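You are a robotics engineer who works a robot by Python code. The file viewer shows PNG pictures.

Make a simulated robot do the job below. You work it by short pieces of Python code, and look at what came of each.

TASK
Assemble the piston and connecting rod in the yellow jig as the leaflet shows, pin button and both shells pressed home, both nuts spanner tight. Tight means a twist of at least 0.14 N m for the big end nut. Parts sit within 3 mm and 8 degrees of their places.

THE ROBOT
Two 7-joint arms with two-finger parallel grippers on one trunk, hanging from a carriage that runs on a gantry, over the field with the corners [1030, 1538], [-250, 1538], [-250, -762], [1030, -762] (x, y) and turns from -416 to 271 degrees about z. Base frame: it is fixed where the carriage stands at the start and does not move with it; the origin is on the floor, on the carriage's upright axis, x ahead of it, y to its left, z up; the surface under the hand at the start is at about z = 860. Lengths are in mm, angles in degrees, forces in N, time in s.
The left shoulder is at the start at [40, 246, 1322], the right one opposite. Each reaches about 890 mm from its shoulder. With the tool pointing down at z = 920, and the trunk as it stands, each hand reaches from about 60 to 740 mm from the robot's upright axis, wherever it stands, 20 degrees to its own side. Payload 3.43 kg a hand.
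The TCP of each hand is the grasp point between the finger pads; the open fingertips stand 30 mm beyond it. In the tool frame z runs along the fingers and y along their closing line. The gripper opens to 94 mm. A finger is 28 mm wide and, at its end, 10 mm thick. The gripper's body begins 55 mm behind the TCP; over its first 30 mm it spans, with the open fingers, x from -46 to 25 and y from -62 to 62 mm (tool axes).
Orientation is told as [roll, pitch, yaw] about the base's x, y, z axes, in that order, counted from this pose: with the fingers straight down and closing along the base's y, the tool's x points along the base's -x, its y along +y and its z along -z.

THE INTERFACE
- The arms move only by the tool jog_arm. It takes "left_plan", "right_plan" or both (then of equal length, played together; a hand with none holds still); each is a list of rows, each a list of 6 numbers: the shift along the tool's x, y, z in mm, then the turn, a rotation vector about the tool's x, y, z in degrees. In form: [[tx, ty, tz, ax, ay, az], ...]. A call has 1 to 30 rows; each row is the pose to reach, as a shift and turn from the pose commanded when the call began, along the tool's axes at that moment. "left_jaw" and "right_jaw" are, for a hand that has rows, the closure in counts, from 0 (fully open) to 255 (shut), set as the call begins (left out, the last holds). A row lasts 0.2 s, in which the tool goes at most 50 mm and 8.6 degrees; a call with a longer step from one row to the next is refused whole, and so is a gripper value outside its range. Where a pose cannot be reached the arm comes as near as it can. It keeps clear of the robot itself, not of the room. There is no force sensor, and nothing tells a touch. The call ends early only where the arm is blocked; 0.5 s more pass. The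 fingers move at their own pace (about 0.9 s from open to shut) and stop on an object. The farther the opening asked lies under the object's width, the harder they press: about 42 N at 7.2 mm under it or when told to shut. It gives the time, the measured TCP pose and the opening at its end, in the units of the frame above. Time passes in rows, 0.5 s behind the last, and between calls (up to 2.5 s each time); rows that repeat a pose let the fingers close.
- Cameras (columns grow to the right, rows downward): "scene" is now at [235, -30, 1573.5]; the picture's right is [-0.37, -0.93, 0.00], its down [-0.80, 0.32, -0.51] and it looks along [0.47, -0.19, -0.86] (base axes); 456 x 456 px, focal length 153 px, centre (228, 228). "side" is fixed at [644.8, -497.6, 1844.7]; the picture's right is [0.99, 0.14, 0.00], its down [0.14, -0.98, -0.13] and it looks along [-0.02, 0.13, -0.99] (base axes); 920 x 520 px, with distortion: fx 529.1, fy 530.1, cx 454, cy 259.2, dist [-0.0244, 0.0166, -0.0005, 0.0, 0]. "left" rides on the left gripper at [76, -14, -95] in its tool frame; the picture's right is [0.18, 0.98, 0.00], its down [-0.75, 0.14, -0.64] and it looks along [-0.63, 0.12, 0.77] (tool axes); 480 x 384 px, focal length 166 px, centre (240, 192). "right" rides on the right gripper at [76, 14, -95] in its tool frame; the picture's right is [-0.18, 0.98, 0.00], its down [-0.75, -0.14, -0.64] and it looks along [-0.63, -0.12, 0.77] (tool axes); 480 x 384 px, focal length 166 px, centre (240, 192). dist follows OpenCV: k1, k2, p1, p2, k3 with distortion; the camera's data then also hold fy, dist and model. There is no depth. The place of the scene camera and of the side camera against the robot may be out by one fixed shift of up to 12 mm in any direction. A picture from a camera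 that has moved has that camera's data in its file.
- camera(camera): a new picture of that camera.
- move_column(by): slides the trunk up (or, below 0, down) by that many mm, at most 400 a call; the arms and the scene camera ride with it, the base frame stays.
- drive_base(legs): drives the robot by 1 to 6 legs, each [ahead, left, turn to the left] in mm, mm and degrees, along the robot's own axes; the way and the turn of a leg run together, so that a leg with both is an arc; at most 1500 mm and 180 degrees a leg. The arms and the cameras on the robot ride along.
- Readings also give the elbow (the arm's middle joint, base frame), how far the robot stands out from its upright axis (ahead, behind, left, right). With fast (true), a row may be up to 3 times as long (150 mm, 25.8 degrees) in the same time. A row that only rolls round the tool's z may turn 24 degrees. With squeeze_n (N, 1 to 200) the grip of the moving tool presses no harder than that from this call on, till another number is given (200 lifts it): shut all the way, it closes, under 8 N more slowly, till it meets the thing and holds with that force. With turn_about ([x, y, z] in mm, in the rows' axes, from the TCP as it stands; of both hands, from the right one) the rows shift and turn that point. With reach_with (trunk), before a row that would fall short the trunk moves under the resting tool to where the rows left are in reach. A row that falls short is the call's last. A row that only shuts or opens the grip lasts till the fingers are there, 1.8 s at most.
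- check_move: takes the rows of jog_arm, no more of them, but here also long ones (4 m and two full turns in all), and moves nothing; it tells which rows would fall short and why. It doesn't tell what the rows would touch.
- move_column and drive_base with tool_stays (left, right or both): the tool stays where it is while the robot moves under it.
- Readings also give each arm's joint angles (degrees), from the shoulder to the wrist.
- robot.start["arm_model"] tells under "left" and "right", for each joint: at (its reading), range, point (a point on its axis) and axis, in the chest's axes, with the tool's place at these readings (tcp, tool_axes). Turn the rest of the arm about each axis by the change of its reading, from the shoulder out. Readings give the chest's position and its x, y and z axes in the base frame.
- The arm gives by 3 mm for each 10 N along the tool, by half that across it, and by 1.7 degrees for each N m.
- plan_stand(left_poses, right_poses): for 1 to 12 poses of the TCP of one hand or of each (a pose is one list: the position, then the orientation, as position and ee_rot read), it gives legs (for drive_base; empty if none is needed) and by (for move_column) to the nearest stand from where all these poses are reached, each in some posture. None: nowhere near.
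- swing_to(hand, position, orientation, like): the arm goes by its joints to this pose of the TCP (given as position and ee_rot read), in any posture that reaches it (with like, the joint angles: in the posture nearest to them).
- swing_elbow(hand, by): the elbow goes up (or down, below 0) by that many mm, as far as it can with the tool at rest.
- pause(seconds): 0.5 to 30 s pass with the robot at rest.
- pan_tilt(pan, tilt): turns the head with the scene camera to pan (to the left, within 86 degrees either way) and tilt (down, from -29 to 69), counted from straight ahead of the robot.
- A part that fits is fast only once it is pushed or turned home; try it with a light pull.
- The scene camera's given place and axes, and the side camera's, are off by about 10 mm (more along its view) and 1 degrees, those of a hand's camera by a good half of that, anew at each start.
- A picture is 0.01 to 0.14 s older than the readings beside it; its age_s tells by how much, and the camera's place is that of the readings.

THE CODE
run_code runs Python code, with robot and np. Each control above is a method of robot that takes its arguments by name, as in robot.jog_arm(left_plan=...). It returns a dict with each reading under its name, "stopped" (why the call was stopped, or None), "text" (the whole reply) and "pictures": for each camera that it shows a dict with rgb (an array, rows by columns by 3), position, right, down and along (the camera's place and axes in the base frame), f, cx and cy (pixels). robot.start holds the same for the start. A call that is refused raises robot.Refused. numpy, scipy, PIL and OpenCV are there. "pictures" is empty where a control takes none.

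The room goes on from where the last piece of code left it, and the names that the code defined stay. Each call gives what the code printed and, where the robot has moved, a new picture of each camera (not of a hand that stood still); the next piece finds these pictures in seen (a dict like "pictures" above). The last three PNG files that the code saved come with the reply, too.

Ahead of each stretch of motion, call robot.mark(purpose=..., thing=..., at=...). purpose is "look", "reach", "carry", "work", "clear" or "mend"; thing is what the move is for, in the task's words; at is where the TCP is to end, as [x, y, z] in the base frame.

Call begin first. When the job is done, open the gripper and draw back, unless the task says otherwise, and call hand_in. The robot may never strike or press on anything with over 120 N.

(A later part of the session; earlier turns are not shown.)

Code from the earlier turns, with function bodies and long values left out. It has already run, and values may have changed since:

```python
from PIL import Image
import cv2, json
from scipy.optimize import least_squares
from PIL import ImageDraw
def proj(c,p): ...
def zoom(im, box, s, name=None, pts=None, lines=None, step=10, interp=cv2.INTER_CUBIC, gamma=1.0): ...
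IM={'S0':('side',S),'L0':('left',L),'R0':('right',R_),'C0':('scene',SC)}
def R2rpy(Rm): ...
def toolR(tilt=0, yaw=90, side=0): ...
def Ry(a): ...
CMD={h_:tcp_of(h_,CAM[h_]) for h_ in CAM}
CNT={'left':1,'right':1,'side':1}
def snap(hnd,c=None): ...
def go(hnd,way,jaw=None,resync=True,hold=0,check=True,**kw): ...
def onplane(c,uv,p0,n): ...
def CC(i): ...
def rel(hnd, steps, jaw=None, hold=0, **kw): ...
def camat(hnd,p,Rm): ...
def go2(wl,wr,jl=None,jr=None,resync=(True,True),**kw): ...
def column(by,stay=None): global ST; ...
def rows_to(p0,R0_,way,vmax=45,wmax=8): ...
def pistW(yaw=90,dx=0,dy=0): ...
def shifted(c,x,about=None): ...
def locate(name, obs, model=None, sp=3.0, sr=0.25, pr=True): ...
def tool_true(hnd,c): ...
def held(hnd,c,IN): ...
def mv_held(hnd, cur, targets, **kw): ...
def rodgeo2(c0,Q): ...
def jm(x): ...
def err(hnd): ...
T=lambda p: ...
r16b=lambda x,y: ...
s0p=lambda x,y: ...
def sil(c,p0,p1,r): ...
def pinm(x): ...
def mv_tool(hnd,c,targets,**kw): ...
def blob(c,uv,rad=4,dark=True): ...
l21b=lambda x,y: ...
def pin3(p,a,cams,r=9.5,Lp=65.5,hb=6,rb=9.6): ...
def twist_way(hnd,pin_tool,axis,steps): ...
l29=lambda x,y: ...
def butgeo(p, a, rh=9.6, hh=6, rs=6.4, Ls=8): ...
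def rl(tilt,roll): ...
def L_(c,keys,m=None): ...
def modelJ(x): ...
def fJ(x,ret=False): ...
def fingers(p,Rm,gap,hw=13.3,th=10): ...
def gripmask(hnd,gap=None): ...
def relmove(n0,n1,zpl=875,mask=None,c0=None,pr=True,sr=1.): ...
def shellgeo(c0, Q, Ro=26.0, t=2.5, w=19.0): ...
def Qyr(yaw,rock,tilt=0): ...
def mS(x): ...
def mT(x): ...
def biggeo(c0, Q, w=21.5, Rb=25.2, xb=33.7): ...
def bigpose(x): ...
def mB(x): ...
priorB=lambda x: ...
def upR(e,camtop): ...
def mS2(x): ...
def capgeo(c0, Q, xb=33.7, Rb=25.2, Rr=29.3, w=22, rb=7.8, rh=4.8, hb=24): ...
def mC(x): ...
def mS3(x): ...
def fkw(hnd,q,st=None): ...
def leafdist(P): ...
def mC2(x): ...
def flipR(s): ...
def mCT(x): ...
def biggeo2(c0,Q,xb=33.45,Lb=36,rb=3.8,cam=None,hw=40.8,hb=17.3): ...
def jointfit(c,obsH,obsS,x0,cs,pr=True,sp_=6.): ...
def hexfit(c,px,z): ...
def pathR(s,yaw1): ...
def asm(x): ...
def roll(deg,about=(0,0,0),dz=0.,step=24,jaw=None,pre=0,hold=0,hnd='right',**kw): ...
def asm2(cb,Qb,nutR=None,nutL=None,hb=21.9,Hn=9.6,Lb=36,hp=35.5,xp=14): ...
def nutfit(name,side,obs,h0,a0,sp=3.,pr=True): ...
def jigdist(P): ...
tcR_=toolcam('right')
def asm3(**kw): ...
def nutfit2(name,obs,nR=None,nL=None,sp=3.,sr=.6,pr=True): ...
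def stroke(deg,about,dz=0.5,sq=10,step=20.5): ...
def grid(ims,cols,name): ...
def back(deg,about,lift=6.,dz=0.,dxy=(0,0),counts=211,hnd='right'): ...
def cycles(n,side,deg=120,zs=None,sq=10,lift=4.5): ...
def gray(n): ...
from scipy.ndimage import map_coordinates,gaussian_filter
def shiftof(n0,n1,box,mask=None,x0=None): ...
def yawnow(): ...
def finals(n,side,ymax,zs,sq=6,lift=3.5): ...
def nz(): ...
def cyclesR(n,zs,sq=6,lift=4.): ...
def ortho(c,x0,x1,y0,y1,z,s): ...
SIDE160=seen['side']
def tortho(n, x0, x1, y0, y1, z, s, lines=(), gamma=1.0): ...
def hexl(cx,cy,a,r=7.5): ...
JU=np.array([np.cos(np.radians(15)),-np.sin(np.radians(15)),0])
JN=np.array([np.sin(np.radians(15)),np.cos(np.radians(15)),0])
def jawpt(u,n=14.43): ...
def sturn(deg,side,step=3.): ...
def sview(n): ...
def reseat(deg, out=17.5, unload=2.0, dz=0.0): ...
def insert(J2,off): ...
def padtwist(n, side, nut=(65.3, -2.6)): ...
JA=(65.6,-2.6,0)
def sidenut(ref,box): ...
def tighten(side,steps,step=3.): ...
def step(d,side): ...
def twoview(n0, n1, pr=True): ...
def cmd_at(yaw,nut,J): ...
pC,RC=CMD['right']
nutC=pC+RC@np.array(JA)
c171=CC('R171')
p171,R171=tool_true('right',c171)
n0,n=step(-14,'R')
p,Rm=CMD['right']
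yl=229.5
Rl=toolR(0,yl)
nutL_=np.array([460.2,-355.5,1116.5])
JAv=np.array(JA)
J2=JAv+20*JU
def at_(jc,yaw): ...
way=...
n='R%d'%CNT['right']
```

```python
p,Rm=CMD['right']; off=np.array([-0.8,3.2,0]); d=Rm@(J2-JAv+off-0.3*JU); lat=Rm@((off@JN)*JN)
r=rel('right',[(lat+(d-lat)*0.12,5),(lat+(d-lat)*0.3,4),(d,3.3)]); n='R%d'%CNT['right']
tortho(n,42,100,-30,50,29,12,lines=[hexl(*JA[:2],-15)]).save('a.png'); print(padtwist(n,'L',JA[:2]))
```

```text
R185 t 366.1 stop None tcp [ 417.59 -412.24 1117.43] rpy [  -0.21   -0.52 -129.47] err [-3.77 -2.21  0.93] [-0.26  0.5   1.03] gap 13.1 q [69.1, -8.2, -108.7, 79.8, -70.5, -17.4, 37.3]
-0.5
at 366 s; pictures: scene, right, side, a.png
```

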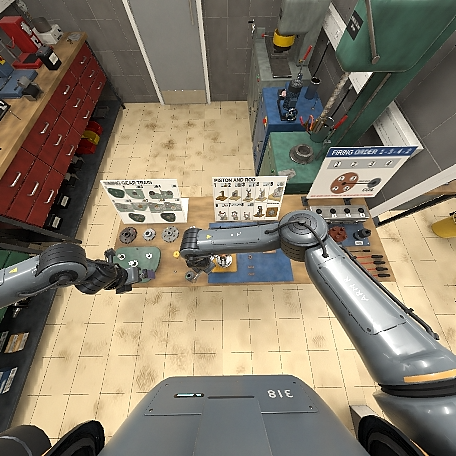

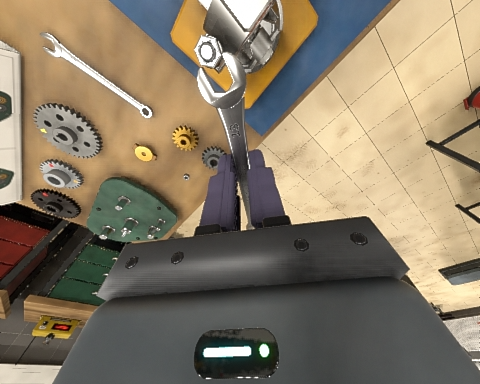

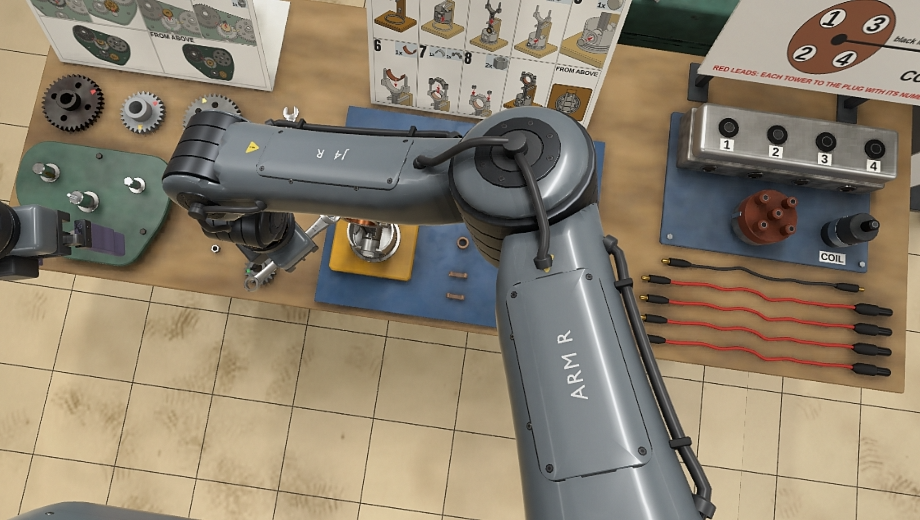

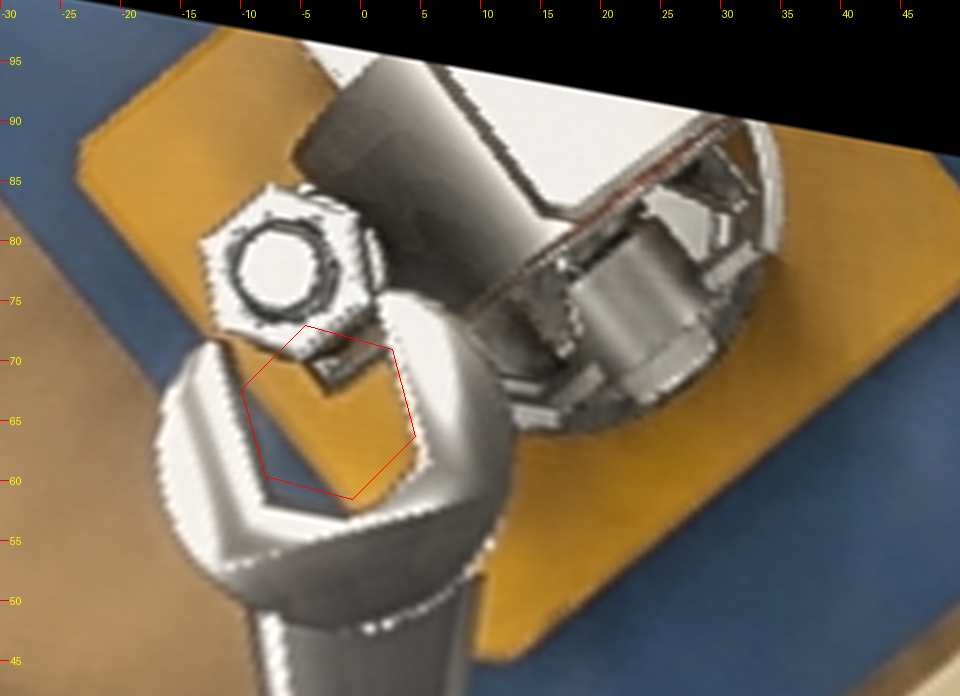

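```python
robot.mark(purpose='mend',thing='spanner',at=(CMD['right'][0]-CMD['right'][1]@(14.5*JU)).tolist())
p,Rm=CMD['right']
r=rel('right',[(-Rm@(14.5*JU),3.7)]); n='R%d'%CNT['right']
J3=JAv+14.2*JU
tortho(n,42,100,-30,50,29,12,lines=[hexl(*J3[:2],-15)]).save('a.png')
tortho(n,54,92,-22,16,29,24,lines=[hexl(*J3[:2],-15)]).save('b.png')
grid([zoom(SIDE160,(320,190,430,290),7),zoom(robot.camera(camera='side')['pictures']['side'],(320,190,430,290),7)],2,'c.png')
```

```text
R186 t 367.1 stop None tcp [ 414.27 -423.16 1117.29] rpy [   0.03   -0.1  -130.14] err [-0.85 -0.04  0.79] [-0.09  0.04  0.36] gap 13.1 q [68.4, -9.2, -108.8, 80.3, -71.5, -18.4, 39.7]
at 367 s; pictures: scene, right, side, a.png, b.png, c.png
```

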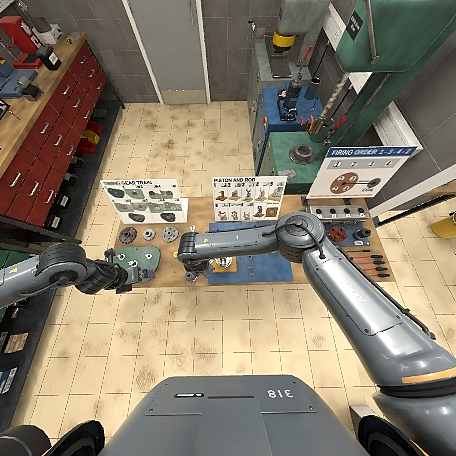

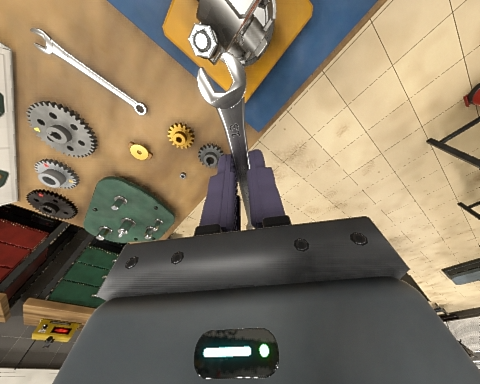

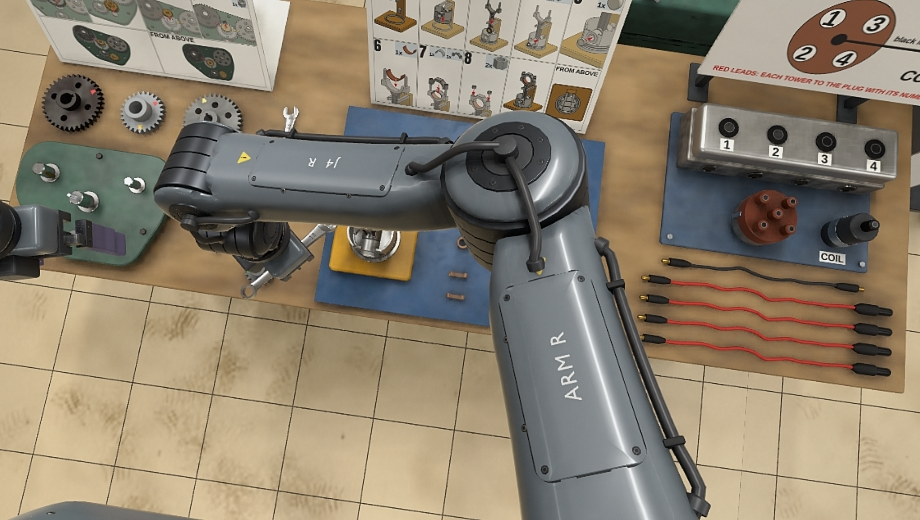

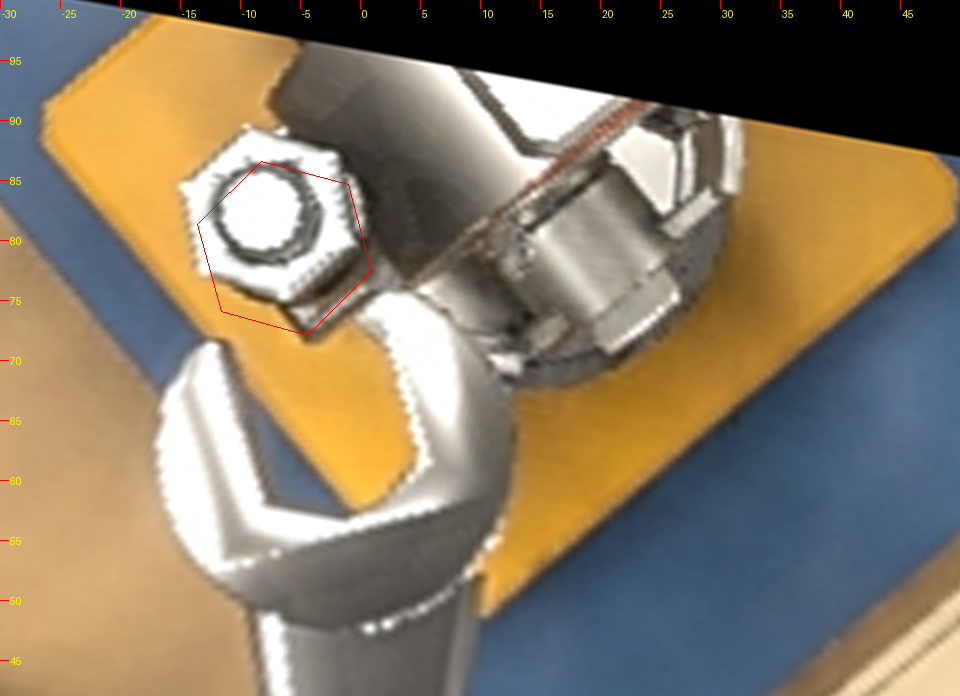

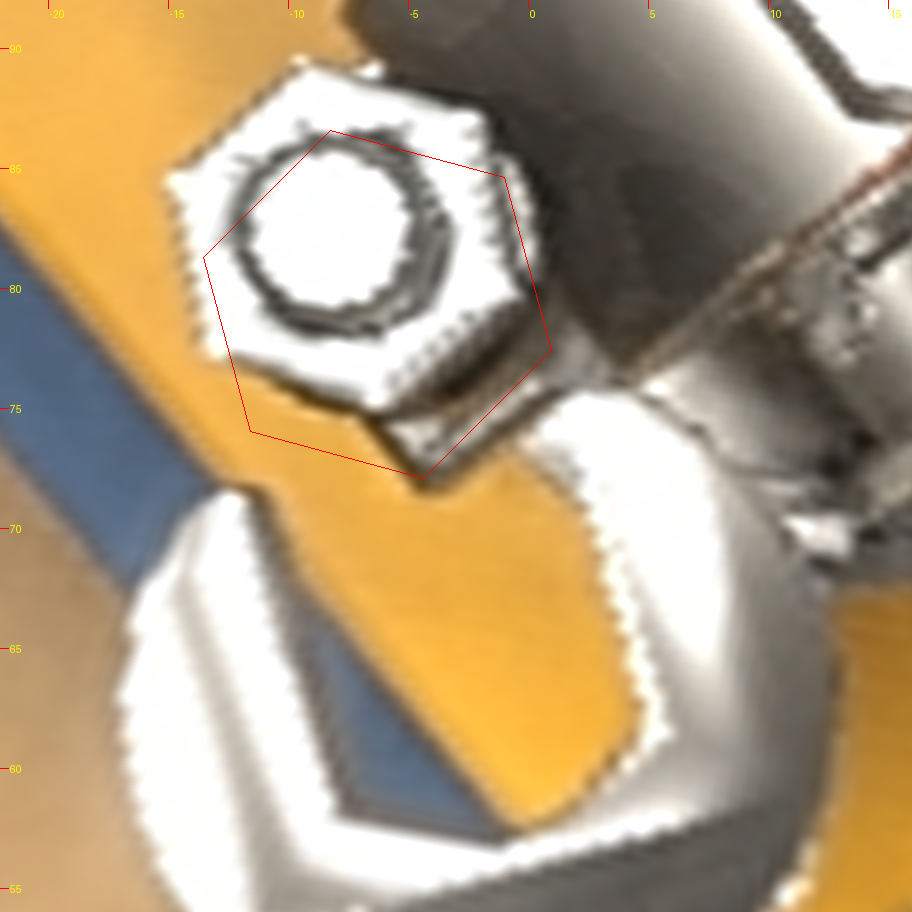

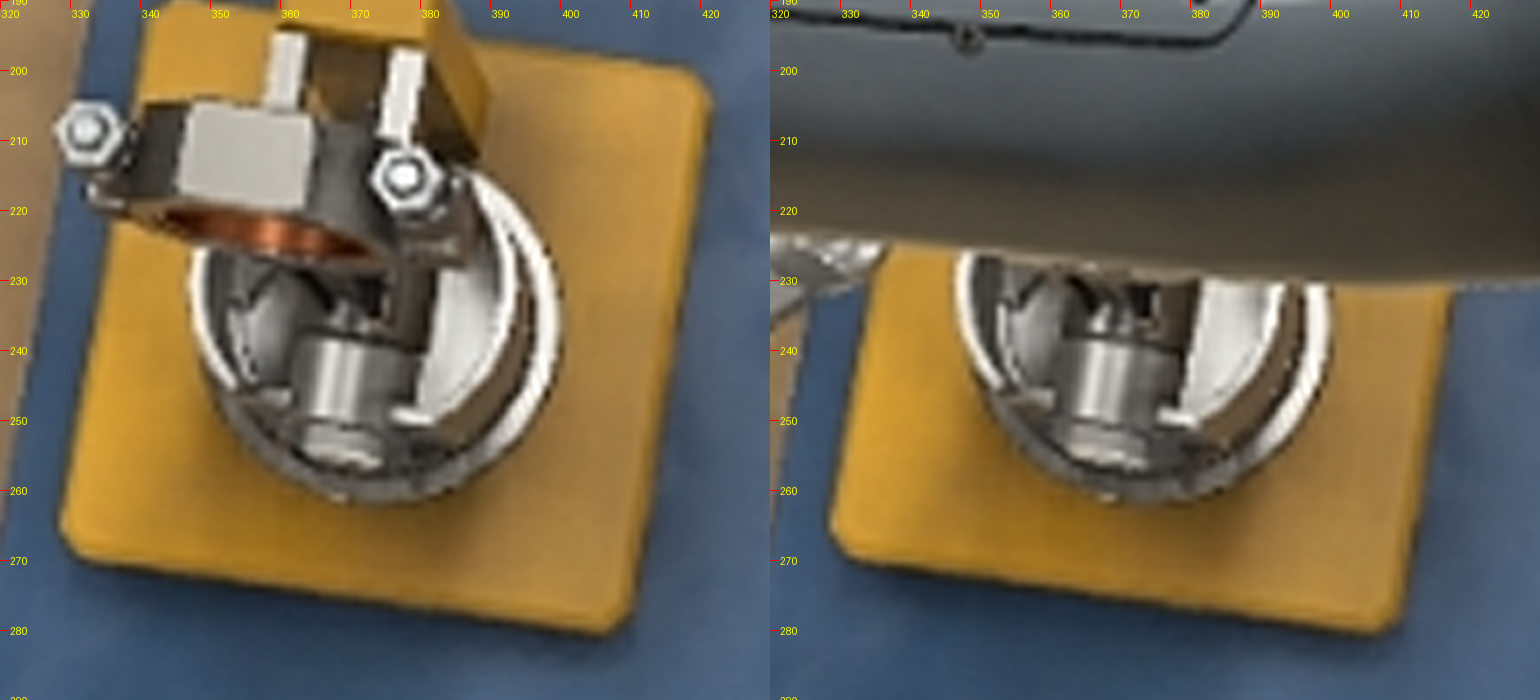

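```python
robot.mark(purpose='carry',thing='spanner',at=(CMD['right'][0]+CMD['right'][1]@(16*JU)).tolist())
p,Rm=CMD['right']
r=rel('right',[(Rm@(4.3*JU-0.35*JN),2.2)]); n='R%d'%CNT['right']
def jortho(n,u0=54,u1=92,n0=-2,n1=30,z=29,s=24,gamma=1.3):
    N,U=np.meshgrid(np.arange(n0,n1,1/s),np.arange(u1,u0,-1/s)); P=U.ravel()[:,None]*JU+N.ravel()[:,None]*JN+[0,0,z]; uv=proj(tcR_,P).astype(np.float32)
    im=cv2.remap(np.ascontiguousarray(IM[n][1]['rgb']),uv[:,0].reshape(U.shape),uv[:,1].reshape(U.shape),cv2.INTER_CUBIC); im=(255*(im/255.)**gamma).astype(np.uint8)
    I=Image.fromarray(im); d=ImageDraw.Draw(I)
    for k in range(int(n0),int(n1)):
        d.line([((k-n0)*s,0),((k-n0)*s,8 if k%5 else 14)],fill=(255,0,0))
        if k%5==0: d.text(((k-n0)*s+2,14),str(k),fill=(255,255,0))
    for k in range(int(np.ceil(u0/5)*5),int(u1),5): d.line([(0,(u1-k)*s),(8,(u1-k)*s)],fill=(255,0,0)); d.text((10,(u1-k)*s-5),str(k),fill=(255,255,0))
    for k in (7.3,20.8): d.line([((k-n0)*s,20),((k-n0)*s,I.height)],fill=(255,0,255))
    return I
grid([jortho('R185'),jortho(n)],2,'a.png')
```

```text
R187 t 367.8 stop None tcp [ 416.62 -418.01 1116.53] rpy [   0.1    -0.14 -130.03] err [-0.03  1.08  0.03] [-0.17  0.01  0.47] gap 13.1 q [68.6, -8.9, -108.7, 80.0, -71.3, -18.1, 39.0]
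at 368 s; pictures: scene, right, side, a.png
```

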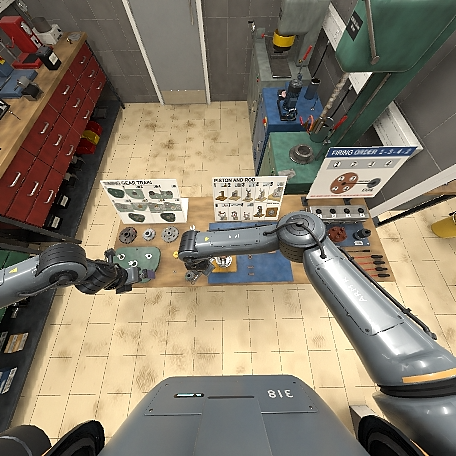

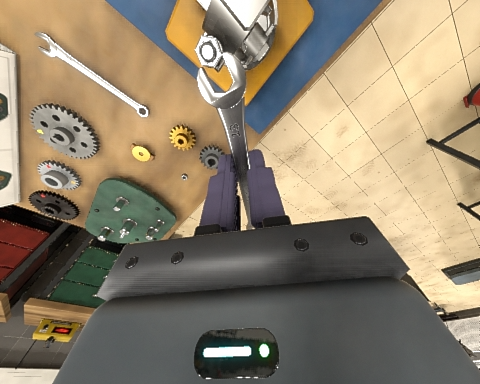

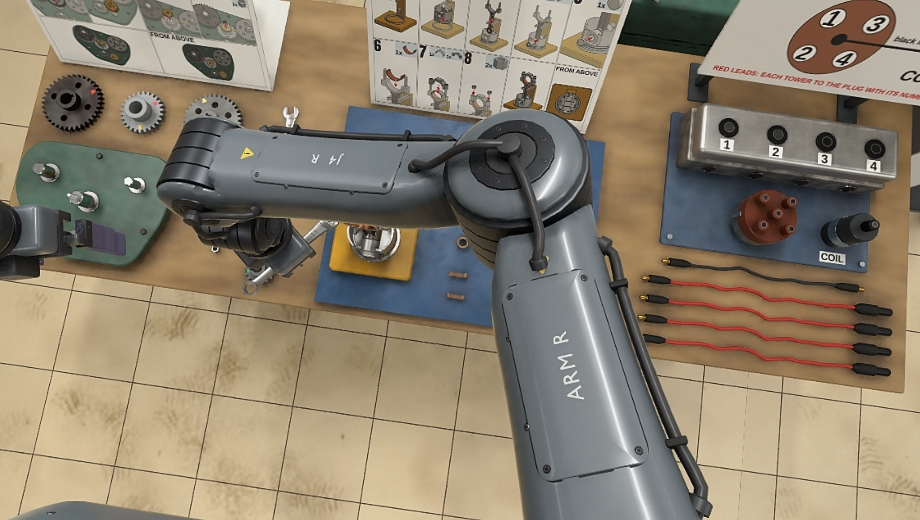

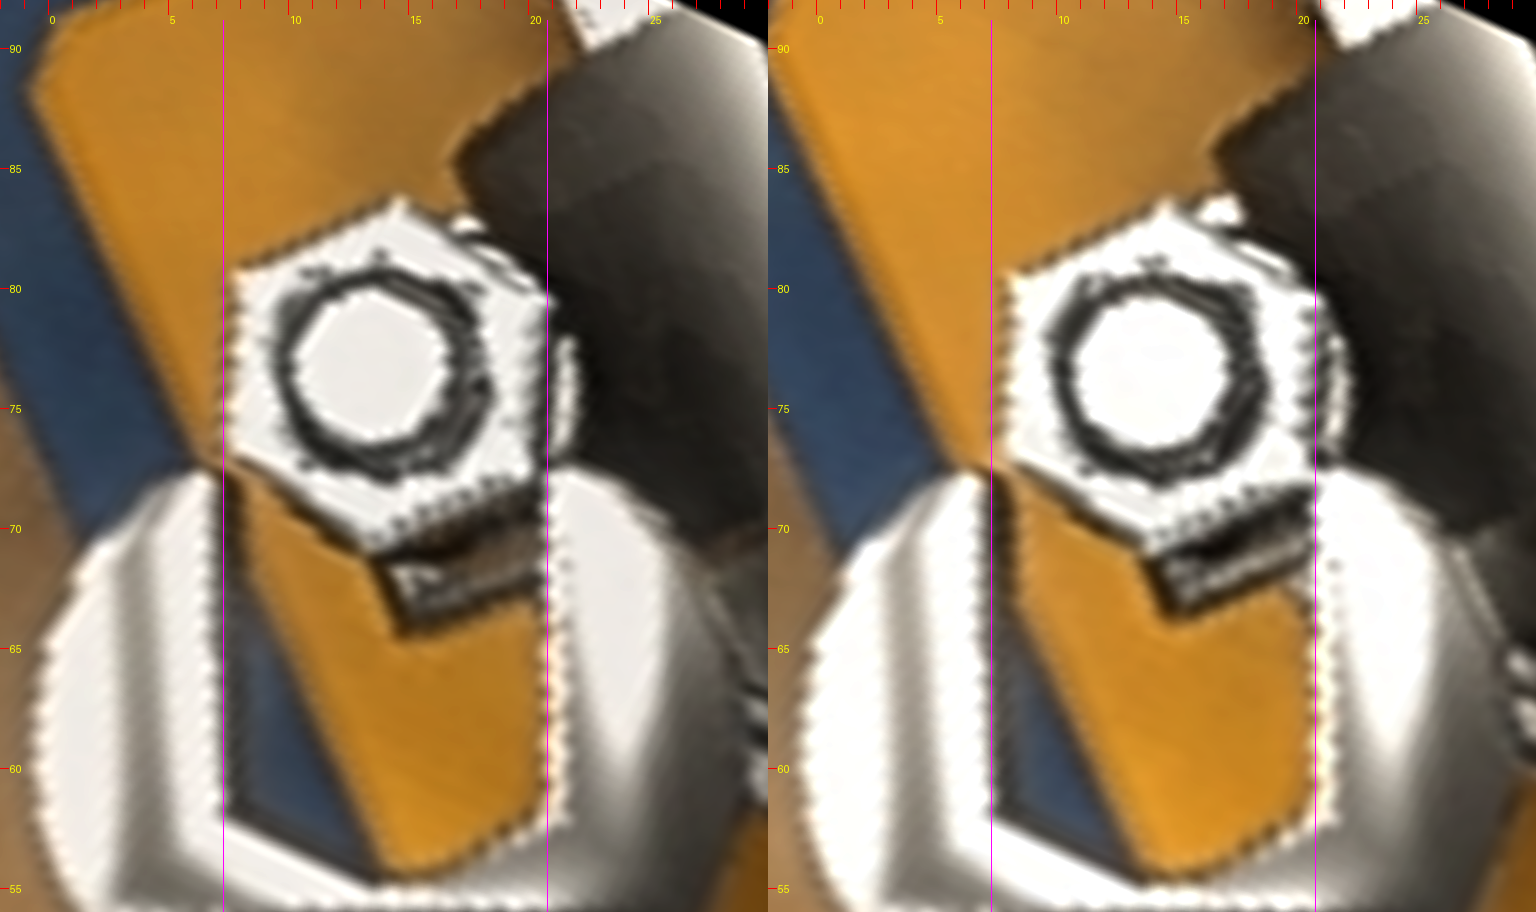

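```python
p,Rm=CMD['right']
r=rel('right',[(Rm@(3.0*JU),1.5)]); n='R%d'%CNT['right']
grid([jortho(n)],1,'a.png')
```

```text
R188 t 368.5 stop None tcp [ 415.8  -417.69 1116.52] rpy [  -0.03   -0.26 -129.96] err [-2.14 -1.31  0.02] [-0.18  0.19  0.54] gap 13.1 q [68.7, -8.7, -108.7, 79.9, -71.1, -18.0, 38.6]
at 369 s; pictures: scene, side, a.png
```

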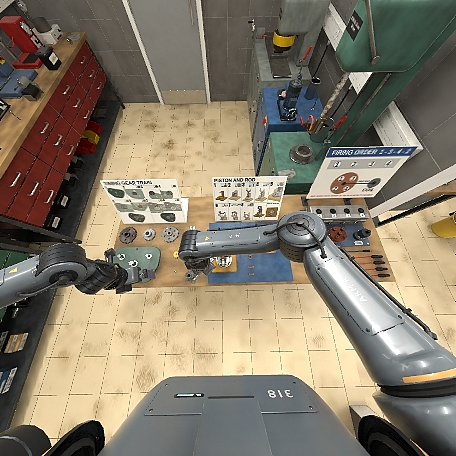

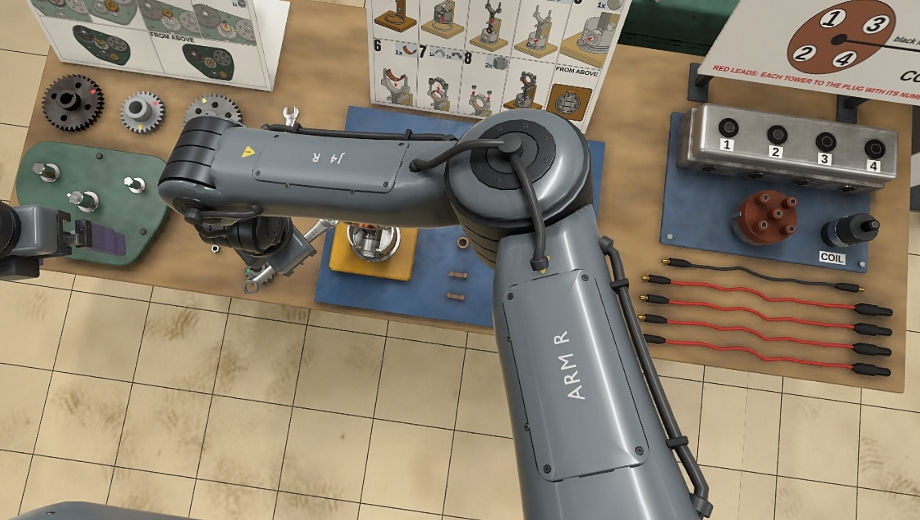

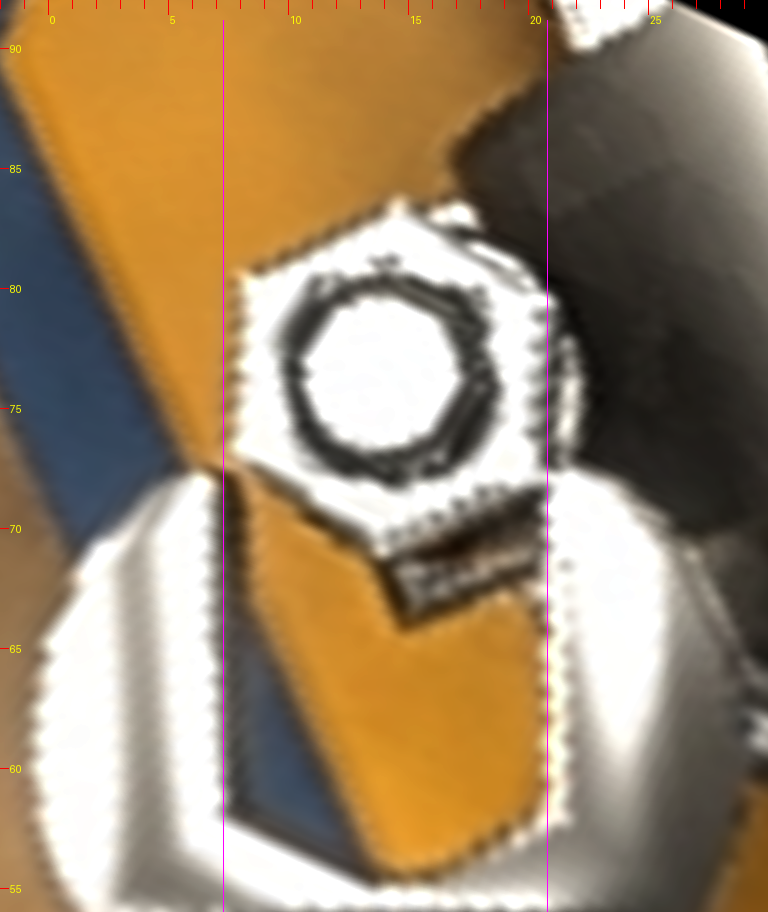

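```python
p,Rm=CMD['right']; nutp=jawpt(76.4,14.05); y0=yawnow()
nw=p+Rm@nutp-Rm@(4.0*JU)+Rm@(-0.3*JN); R2=toolR(0,y0-3.5)
r=go('right',[(p-Rm@(4.0*JU),Rm,4),(nw-R2@nutp,R2,3)],resync=False); n='R%d'%CNT['right']
grid([jortho('R173'),jortho(n)],2,'a.png')
```

```text
R189 t 369.4 stop None tcp [ 413.14 -418.83 1114.81] rpy [   0.     -0.1  -133.68] err [ 0.95 -1.87 -1.69] [-0.07  0.07  0.32] gap 13.1 q [68.0, -9.4, -108.0, 78.8, -71.8, -18.4, 41.9]
at 369 s; pictures: scene, right, side, a.png
```

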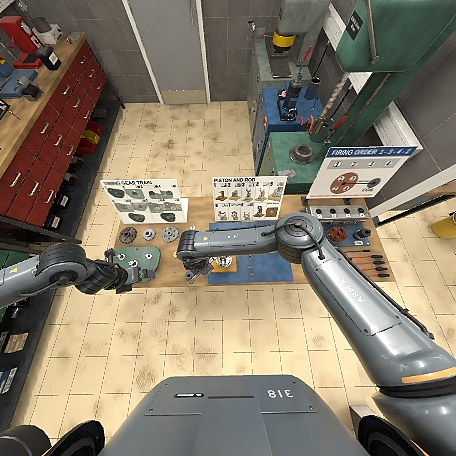

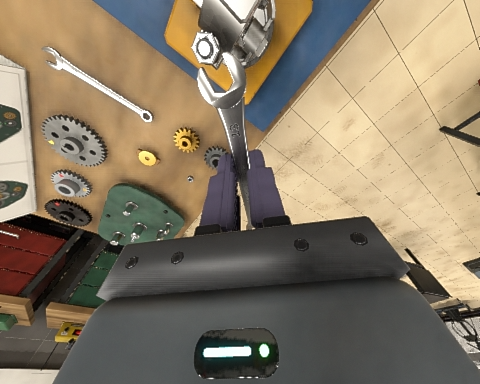

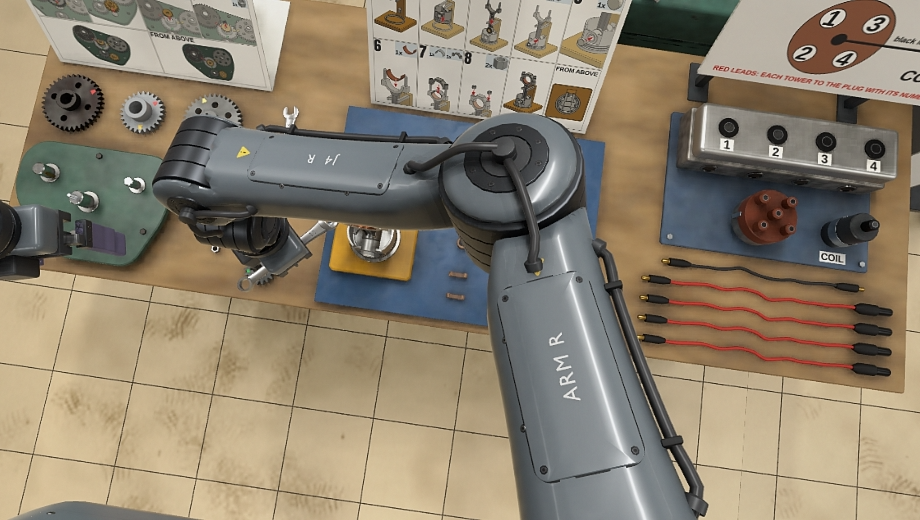

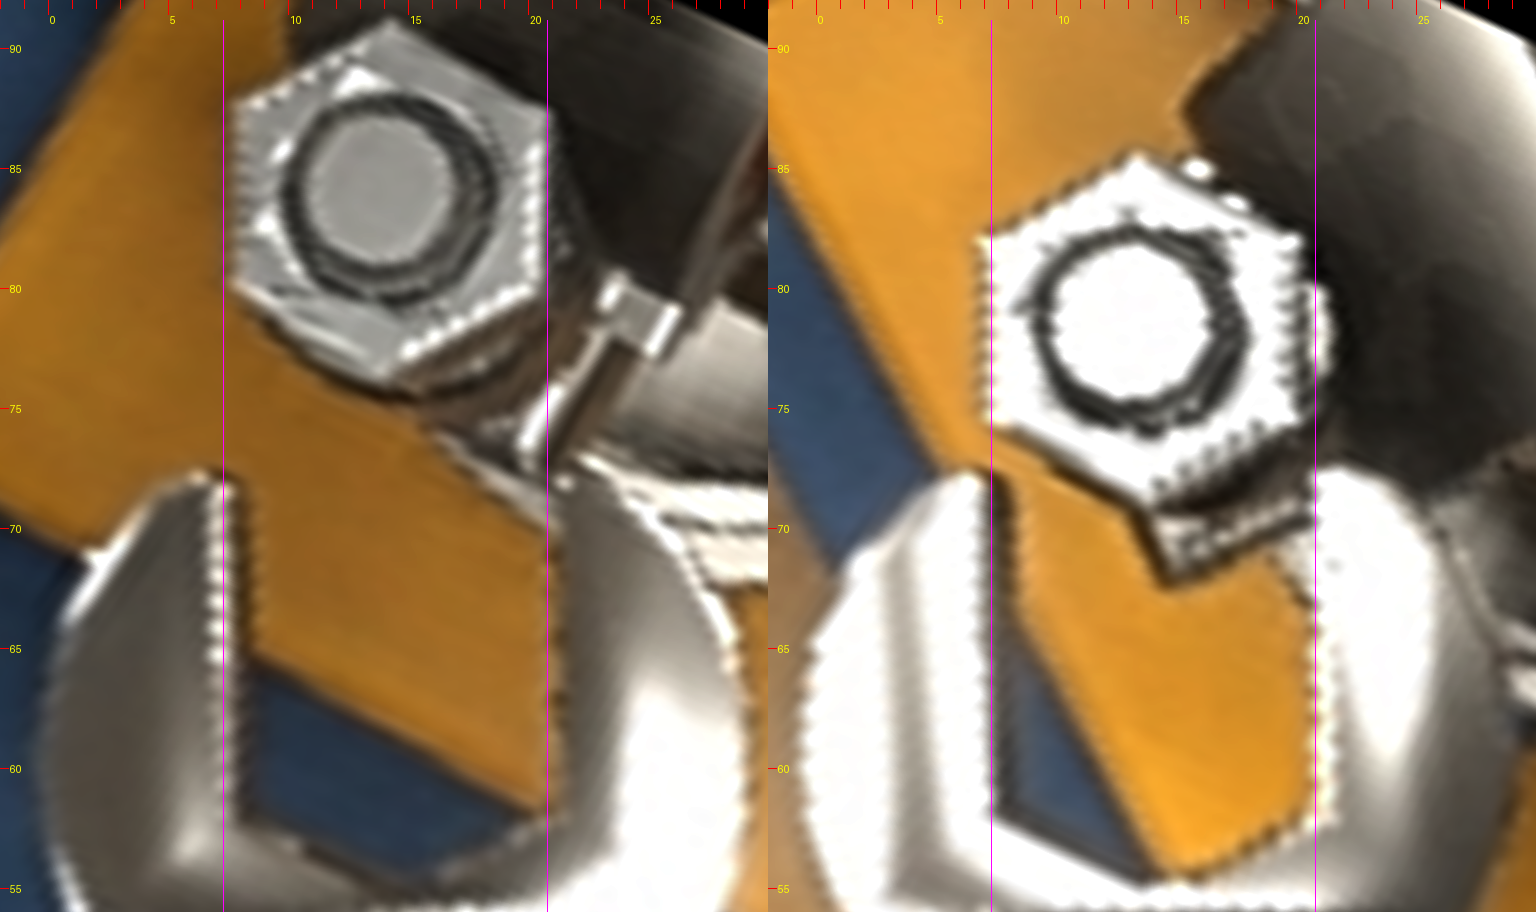

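```python
p,Rm=CMD['right']
r=rel('right',[(Rm@(0.8*JU-0.85*JN),2)]); n='R%d'%CNT['right']
grid([jortho(n)],1,'a.png')
```

```text
R190 t 369.8 stop None tcp [ 411.29 -416.94 1116.92] rpy [   0.01   -0.12 -133.61] err [-0.55 -1.1   0.42] [-0.1   0.07  0.39] gap 13.1 q [68.0, -9.6, -108.0, 78.4, -71.7, -18.4, 41.7]
at 370 s; pictures: scene, side, a.png
```

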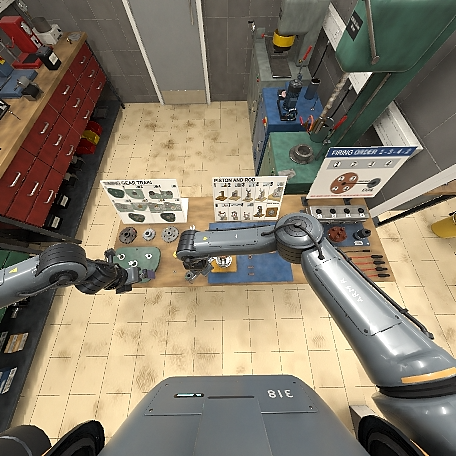

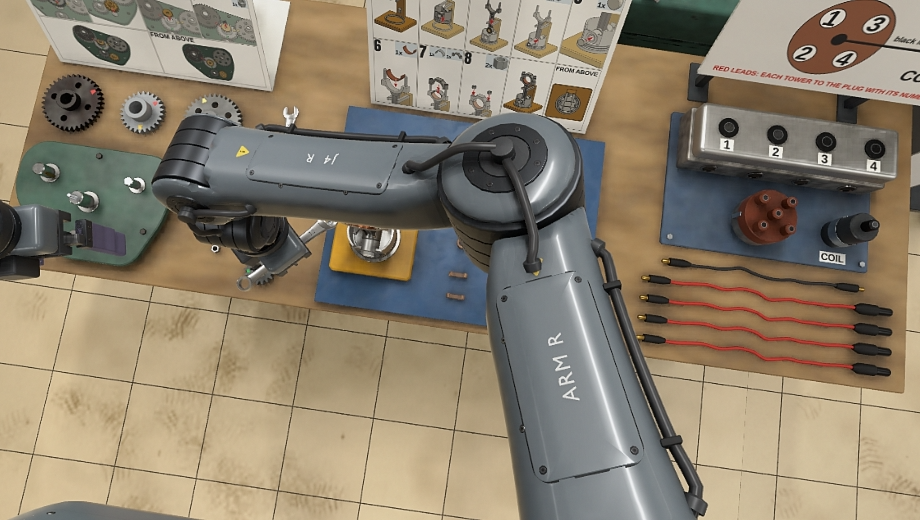

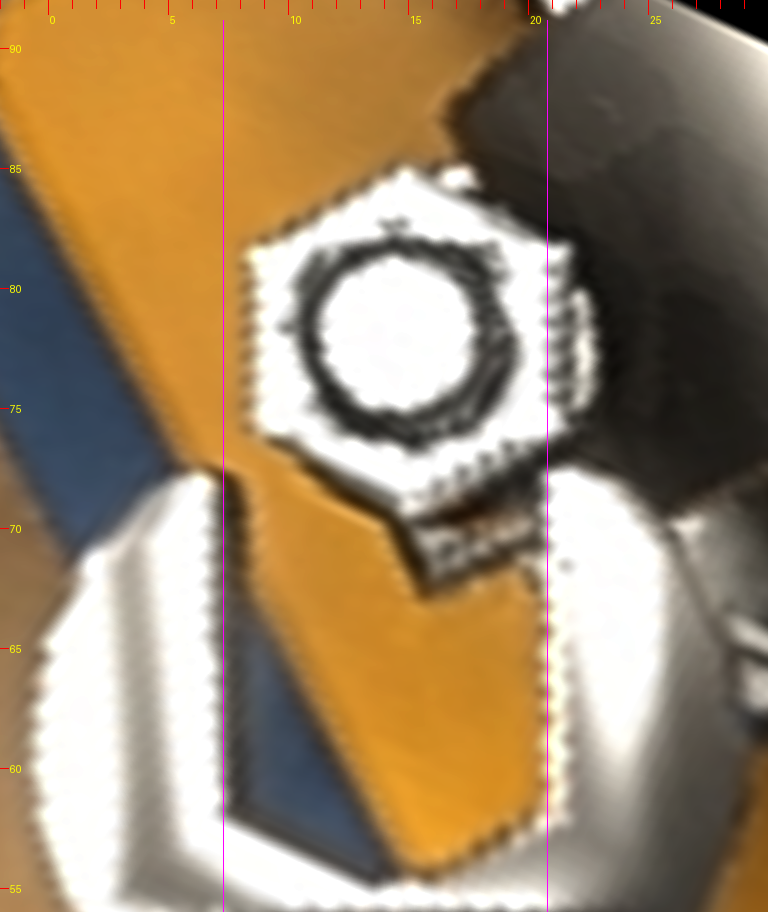

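```python
n=snap('right'); print(IM['R189'][1].get('age_s'),IM['R190'][1].get('age_s'),IM[n][1].get('age_s'))
print(shiftof('R190',n,(195,34,222,62)))
grid([jortho(n)],1,'a.png')
```

```text
0.041 0.042 0.042
[0. 0.]
at 370 s; pictures: a.png
```

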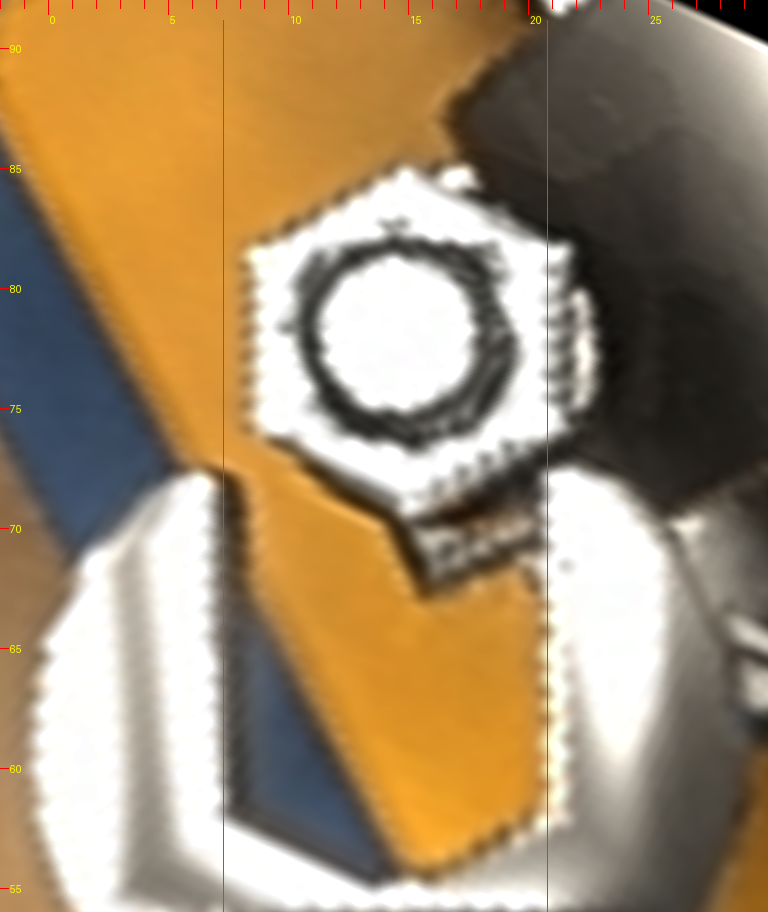

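```python
p,Rm=CMD['right']
r=rel('right',[(Rm@(0.3*JU+0.55*JN),2),(Rm@(0.6*JU+0.55*JN),2),(Rm@(3.8*JU+0.55*JN),1.1)]); n='R%d'%CNT['right']
grid([jortho(n)],1,'a.png')
```

```text
R192 t 371.1 stop None tcp [ 413.69 -414.05 1117.29] rpy [  -0.05   -0.15 -133.58] err [-0.47 -1.26  0.79] [-0.07  0.14  0.42] gap 13.1 q [68.2, -9.2, -107.9, 78.5, -71.7, -18.2, 41.3]
at 371 s; pictures: scene, right, side, a.png
```

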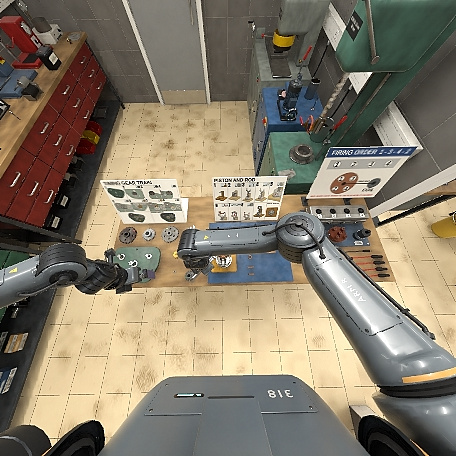

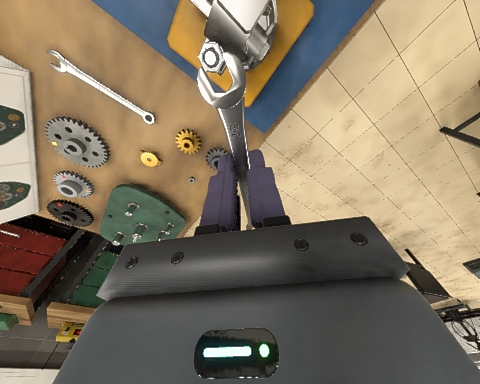

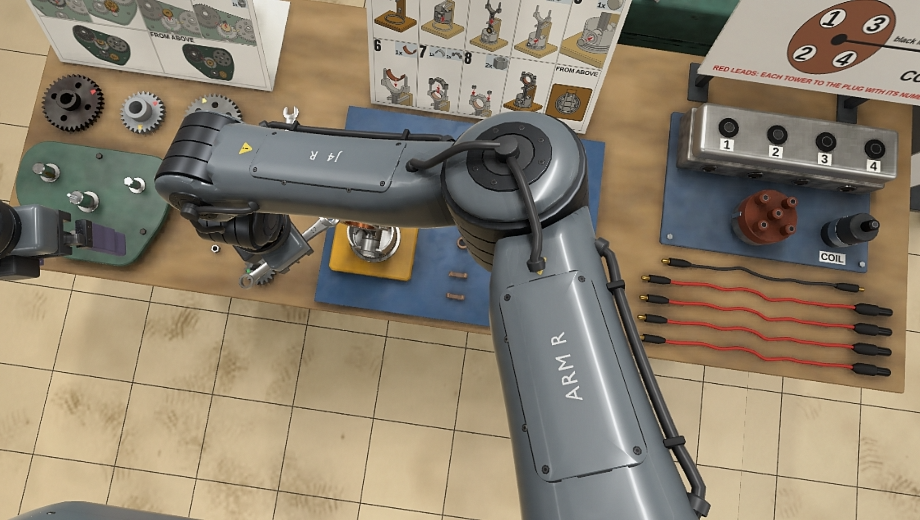

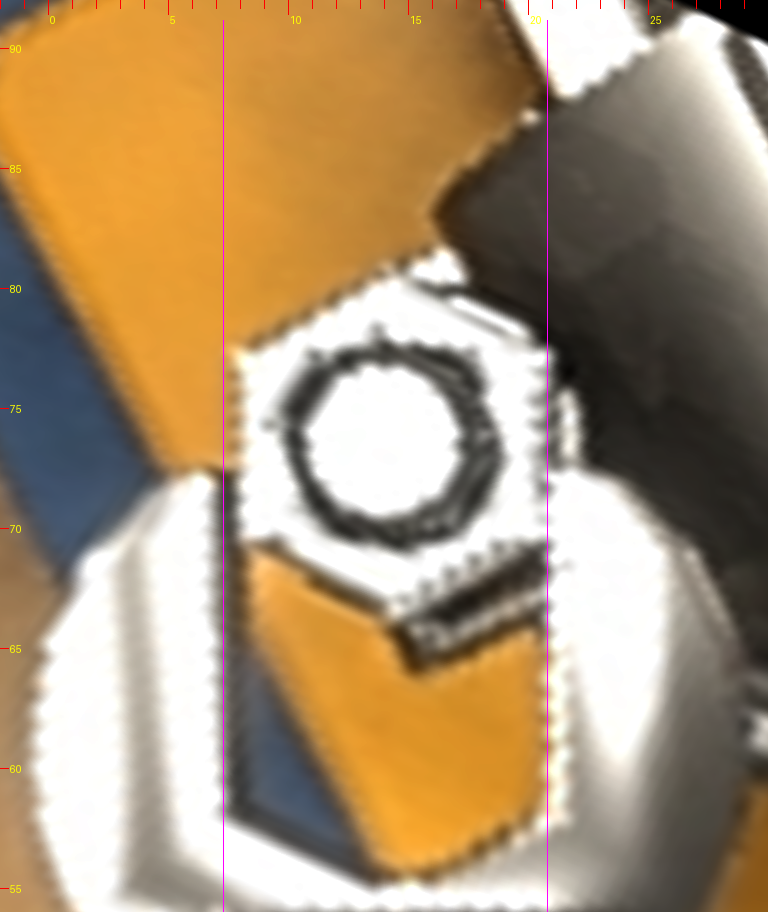

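```python
p,Rm=CMD['right']
r=rel('right',[(Rm@(8.9*JU),2.3)]); n='R%d'%CNT['right']; NL0=n
grid([jortho(n,u0=48,u1=86)],1,'a.png'); print(padtwist(n,'L',JA[:2]))
```

```text
R193 t 372.4 stop None tcp [ 418.22 -405.71 1116.46] rpy [  -0.01   -0.14 -133.64] err [-0.26 -0.7  -0.04] [-0.09  0.11  0.36] gap 13.1 q [68.5, -8.4, -107.8, 78.1, -71.3, -17.7, 40.1]
-2.0
at 372 s; pictures: scene, right, side, a.png
```

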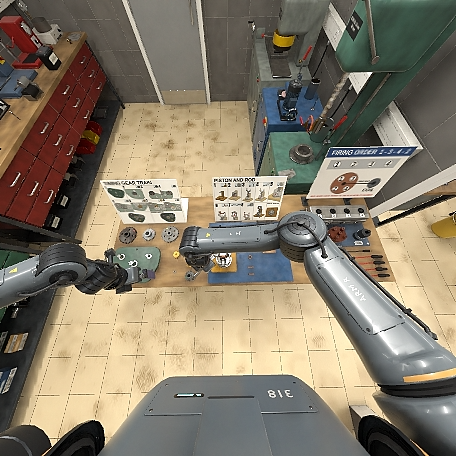

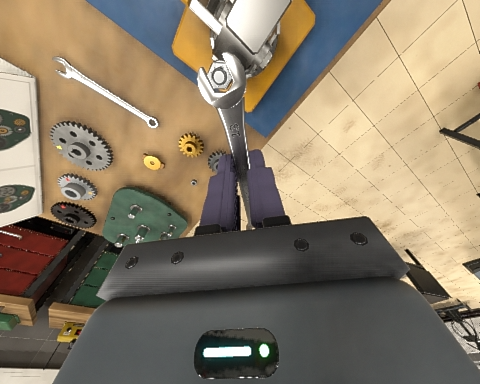

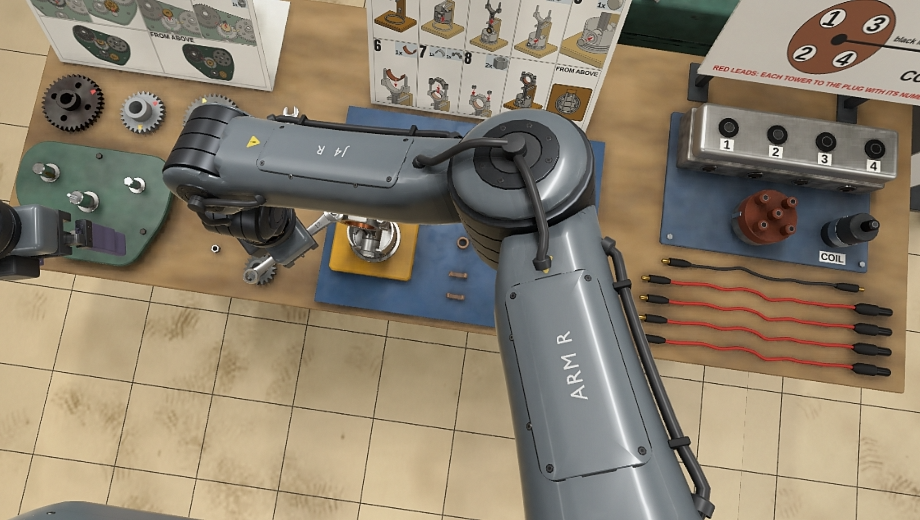

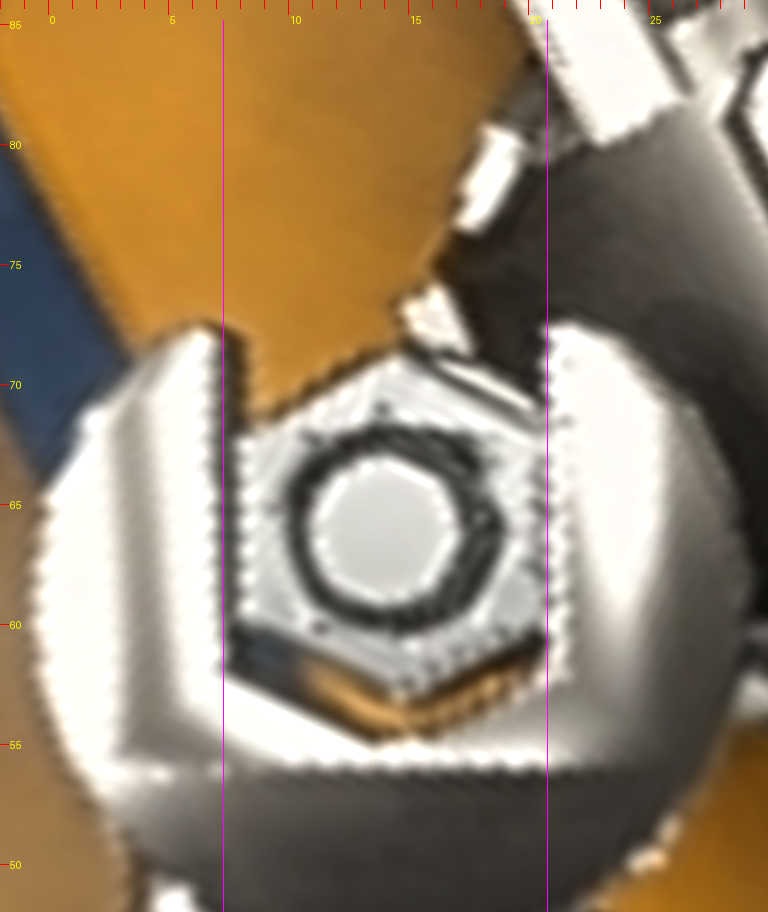

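```python
JA=(65.5,-2.85,0)
robot.mark(purpose='work',thing='big end nut',at=[395.,-365.,1116.5])
tighten('L',[14,12,12,12,12,12])
```

```text
R194 t 373.7 stop None tcp [ 406.75 -393.69 1117.13] rpy [  -0.17   -0.16 -147.24] err [-1.14 -0.66  0.63] [0.05 0.23 0.76] gap 13.2 q [67.5, -10.2, -106.1, 73.6, -72.1, -18.0, 51.0]
   turned 14 yaw 212.0 twist -5.5 yaw err 0.76 other nut px [0.7 5.2] 0.63
STOP
at 374 s; pictures: scene, right, side, a.png
```

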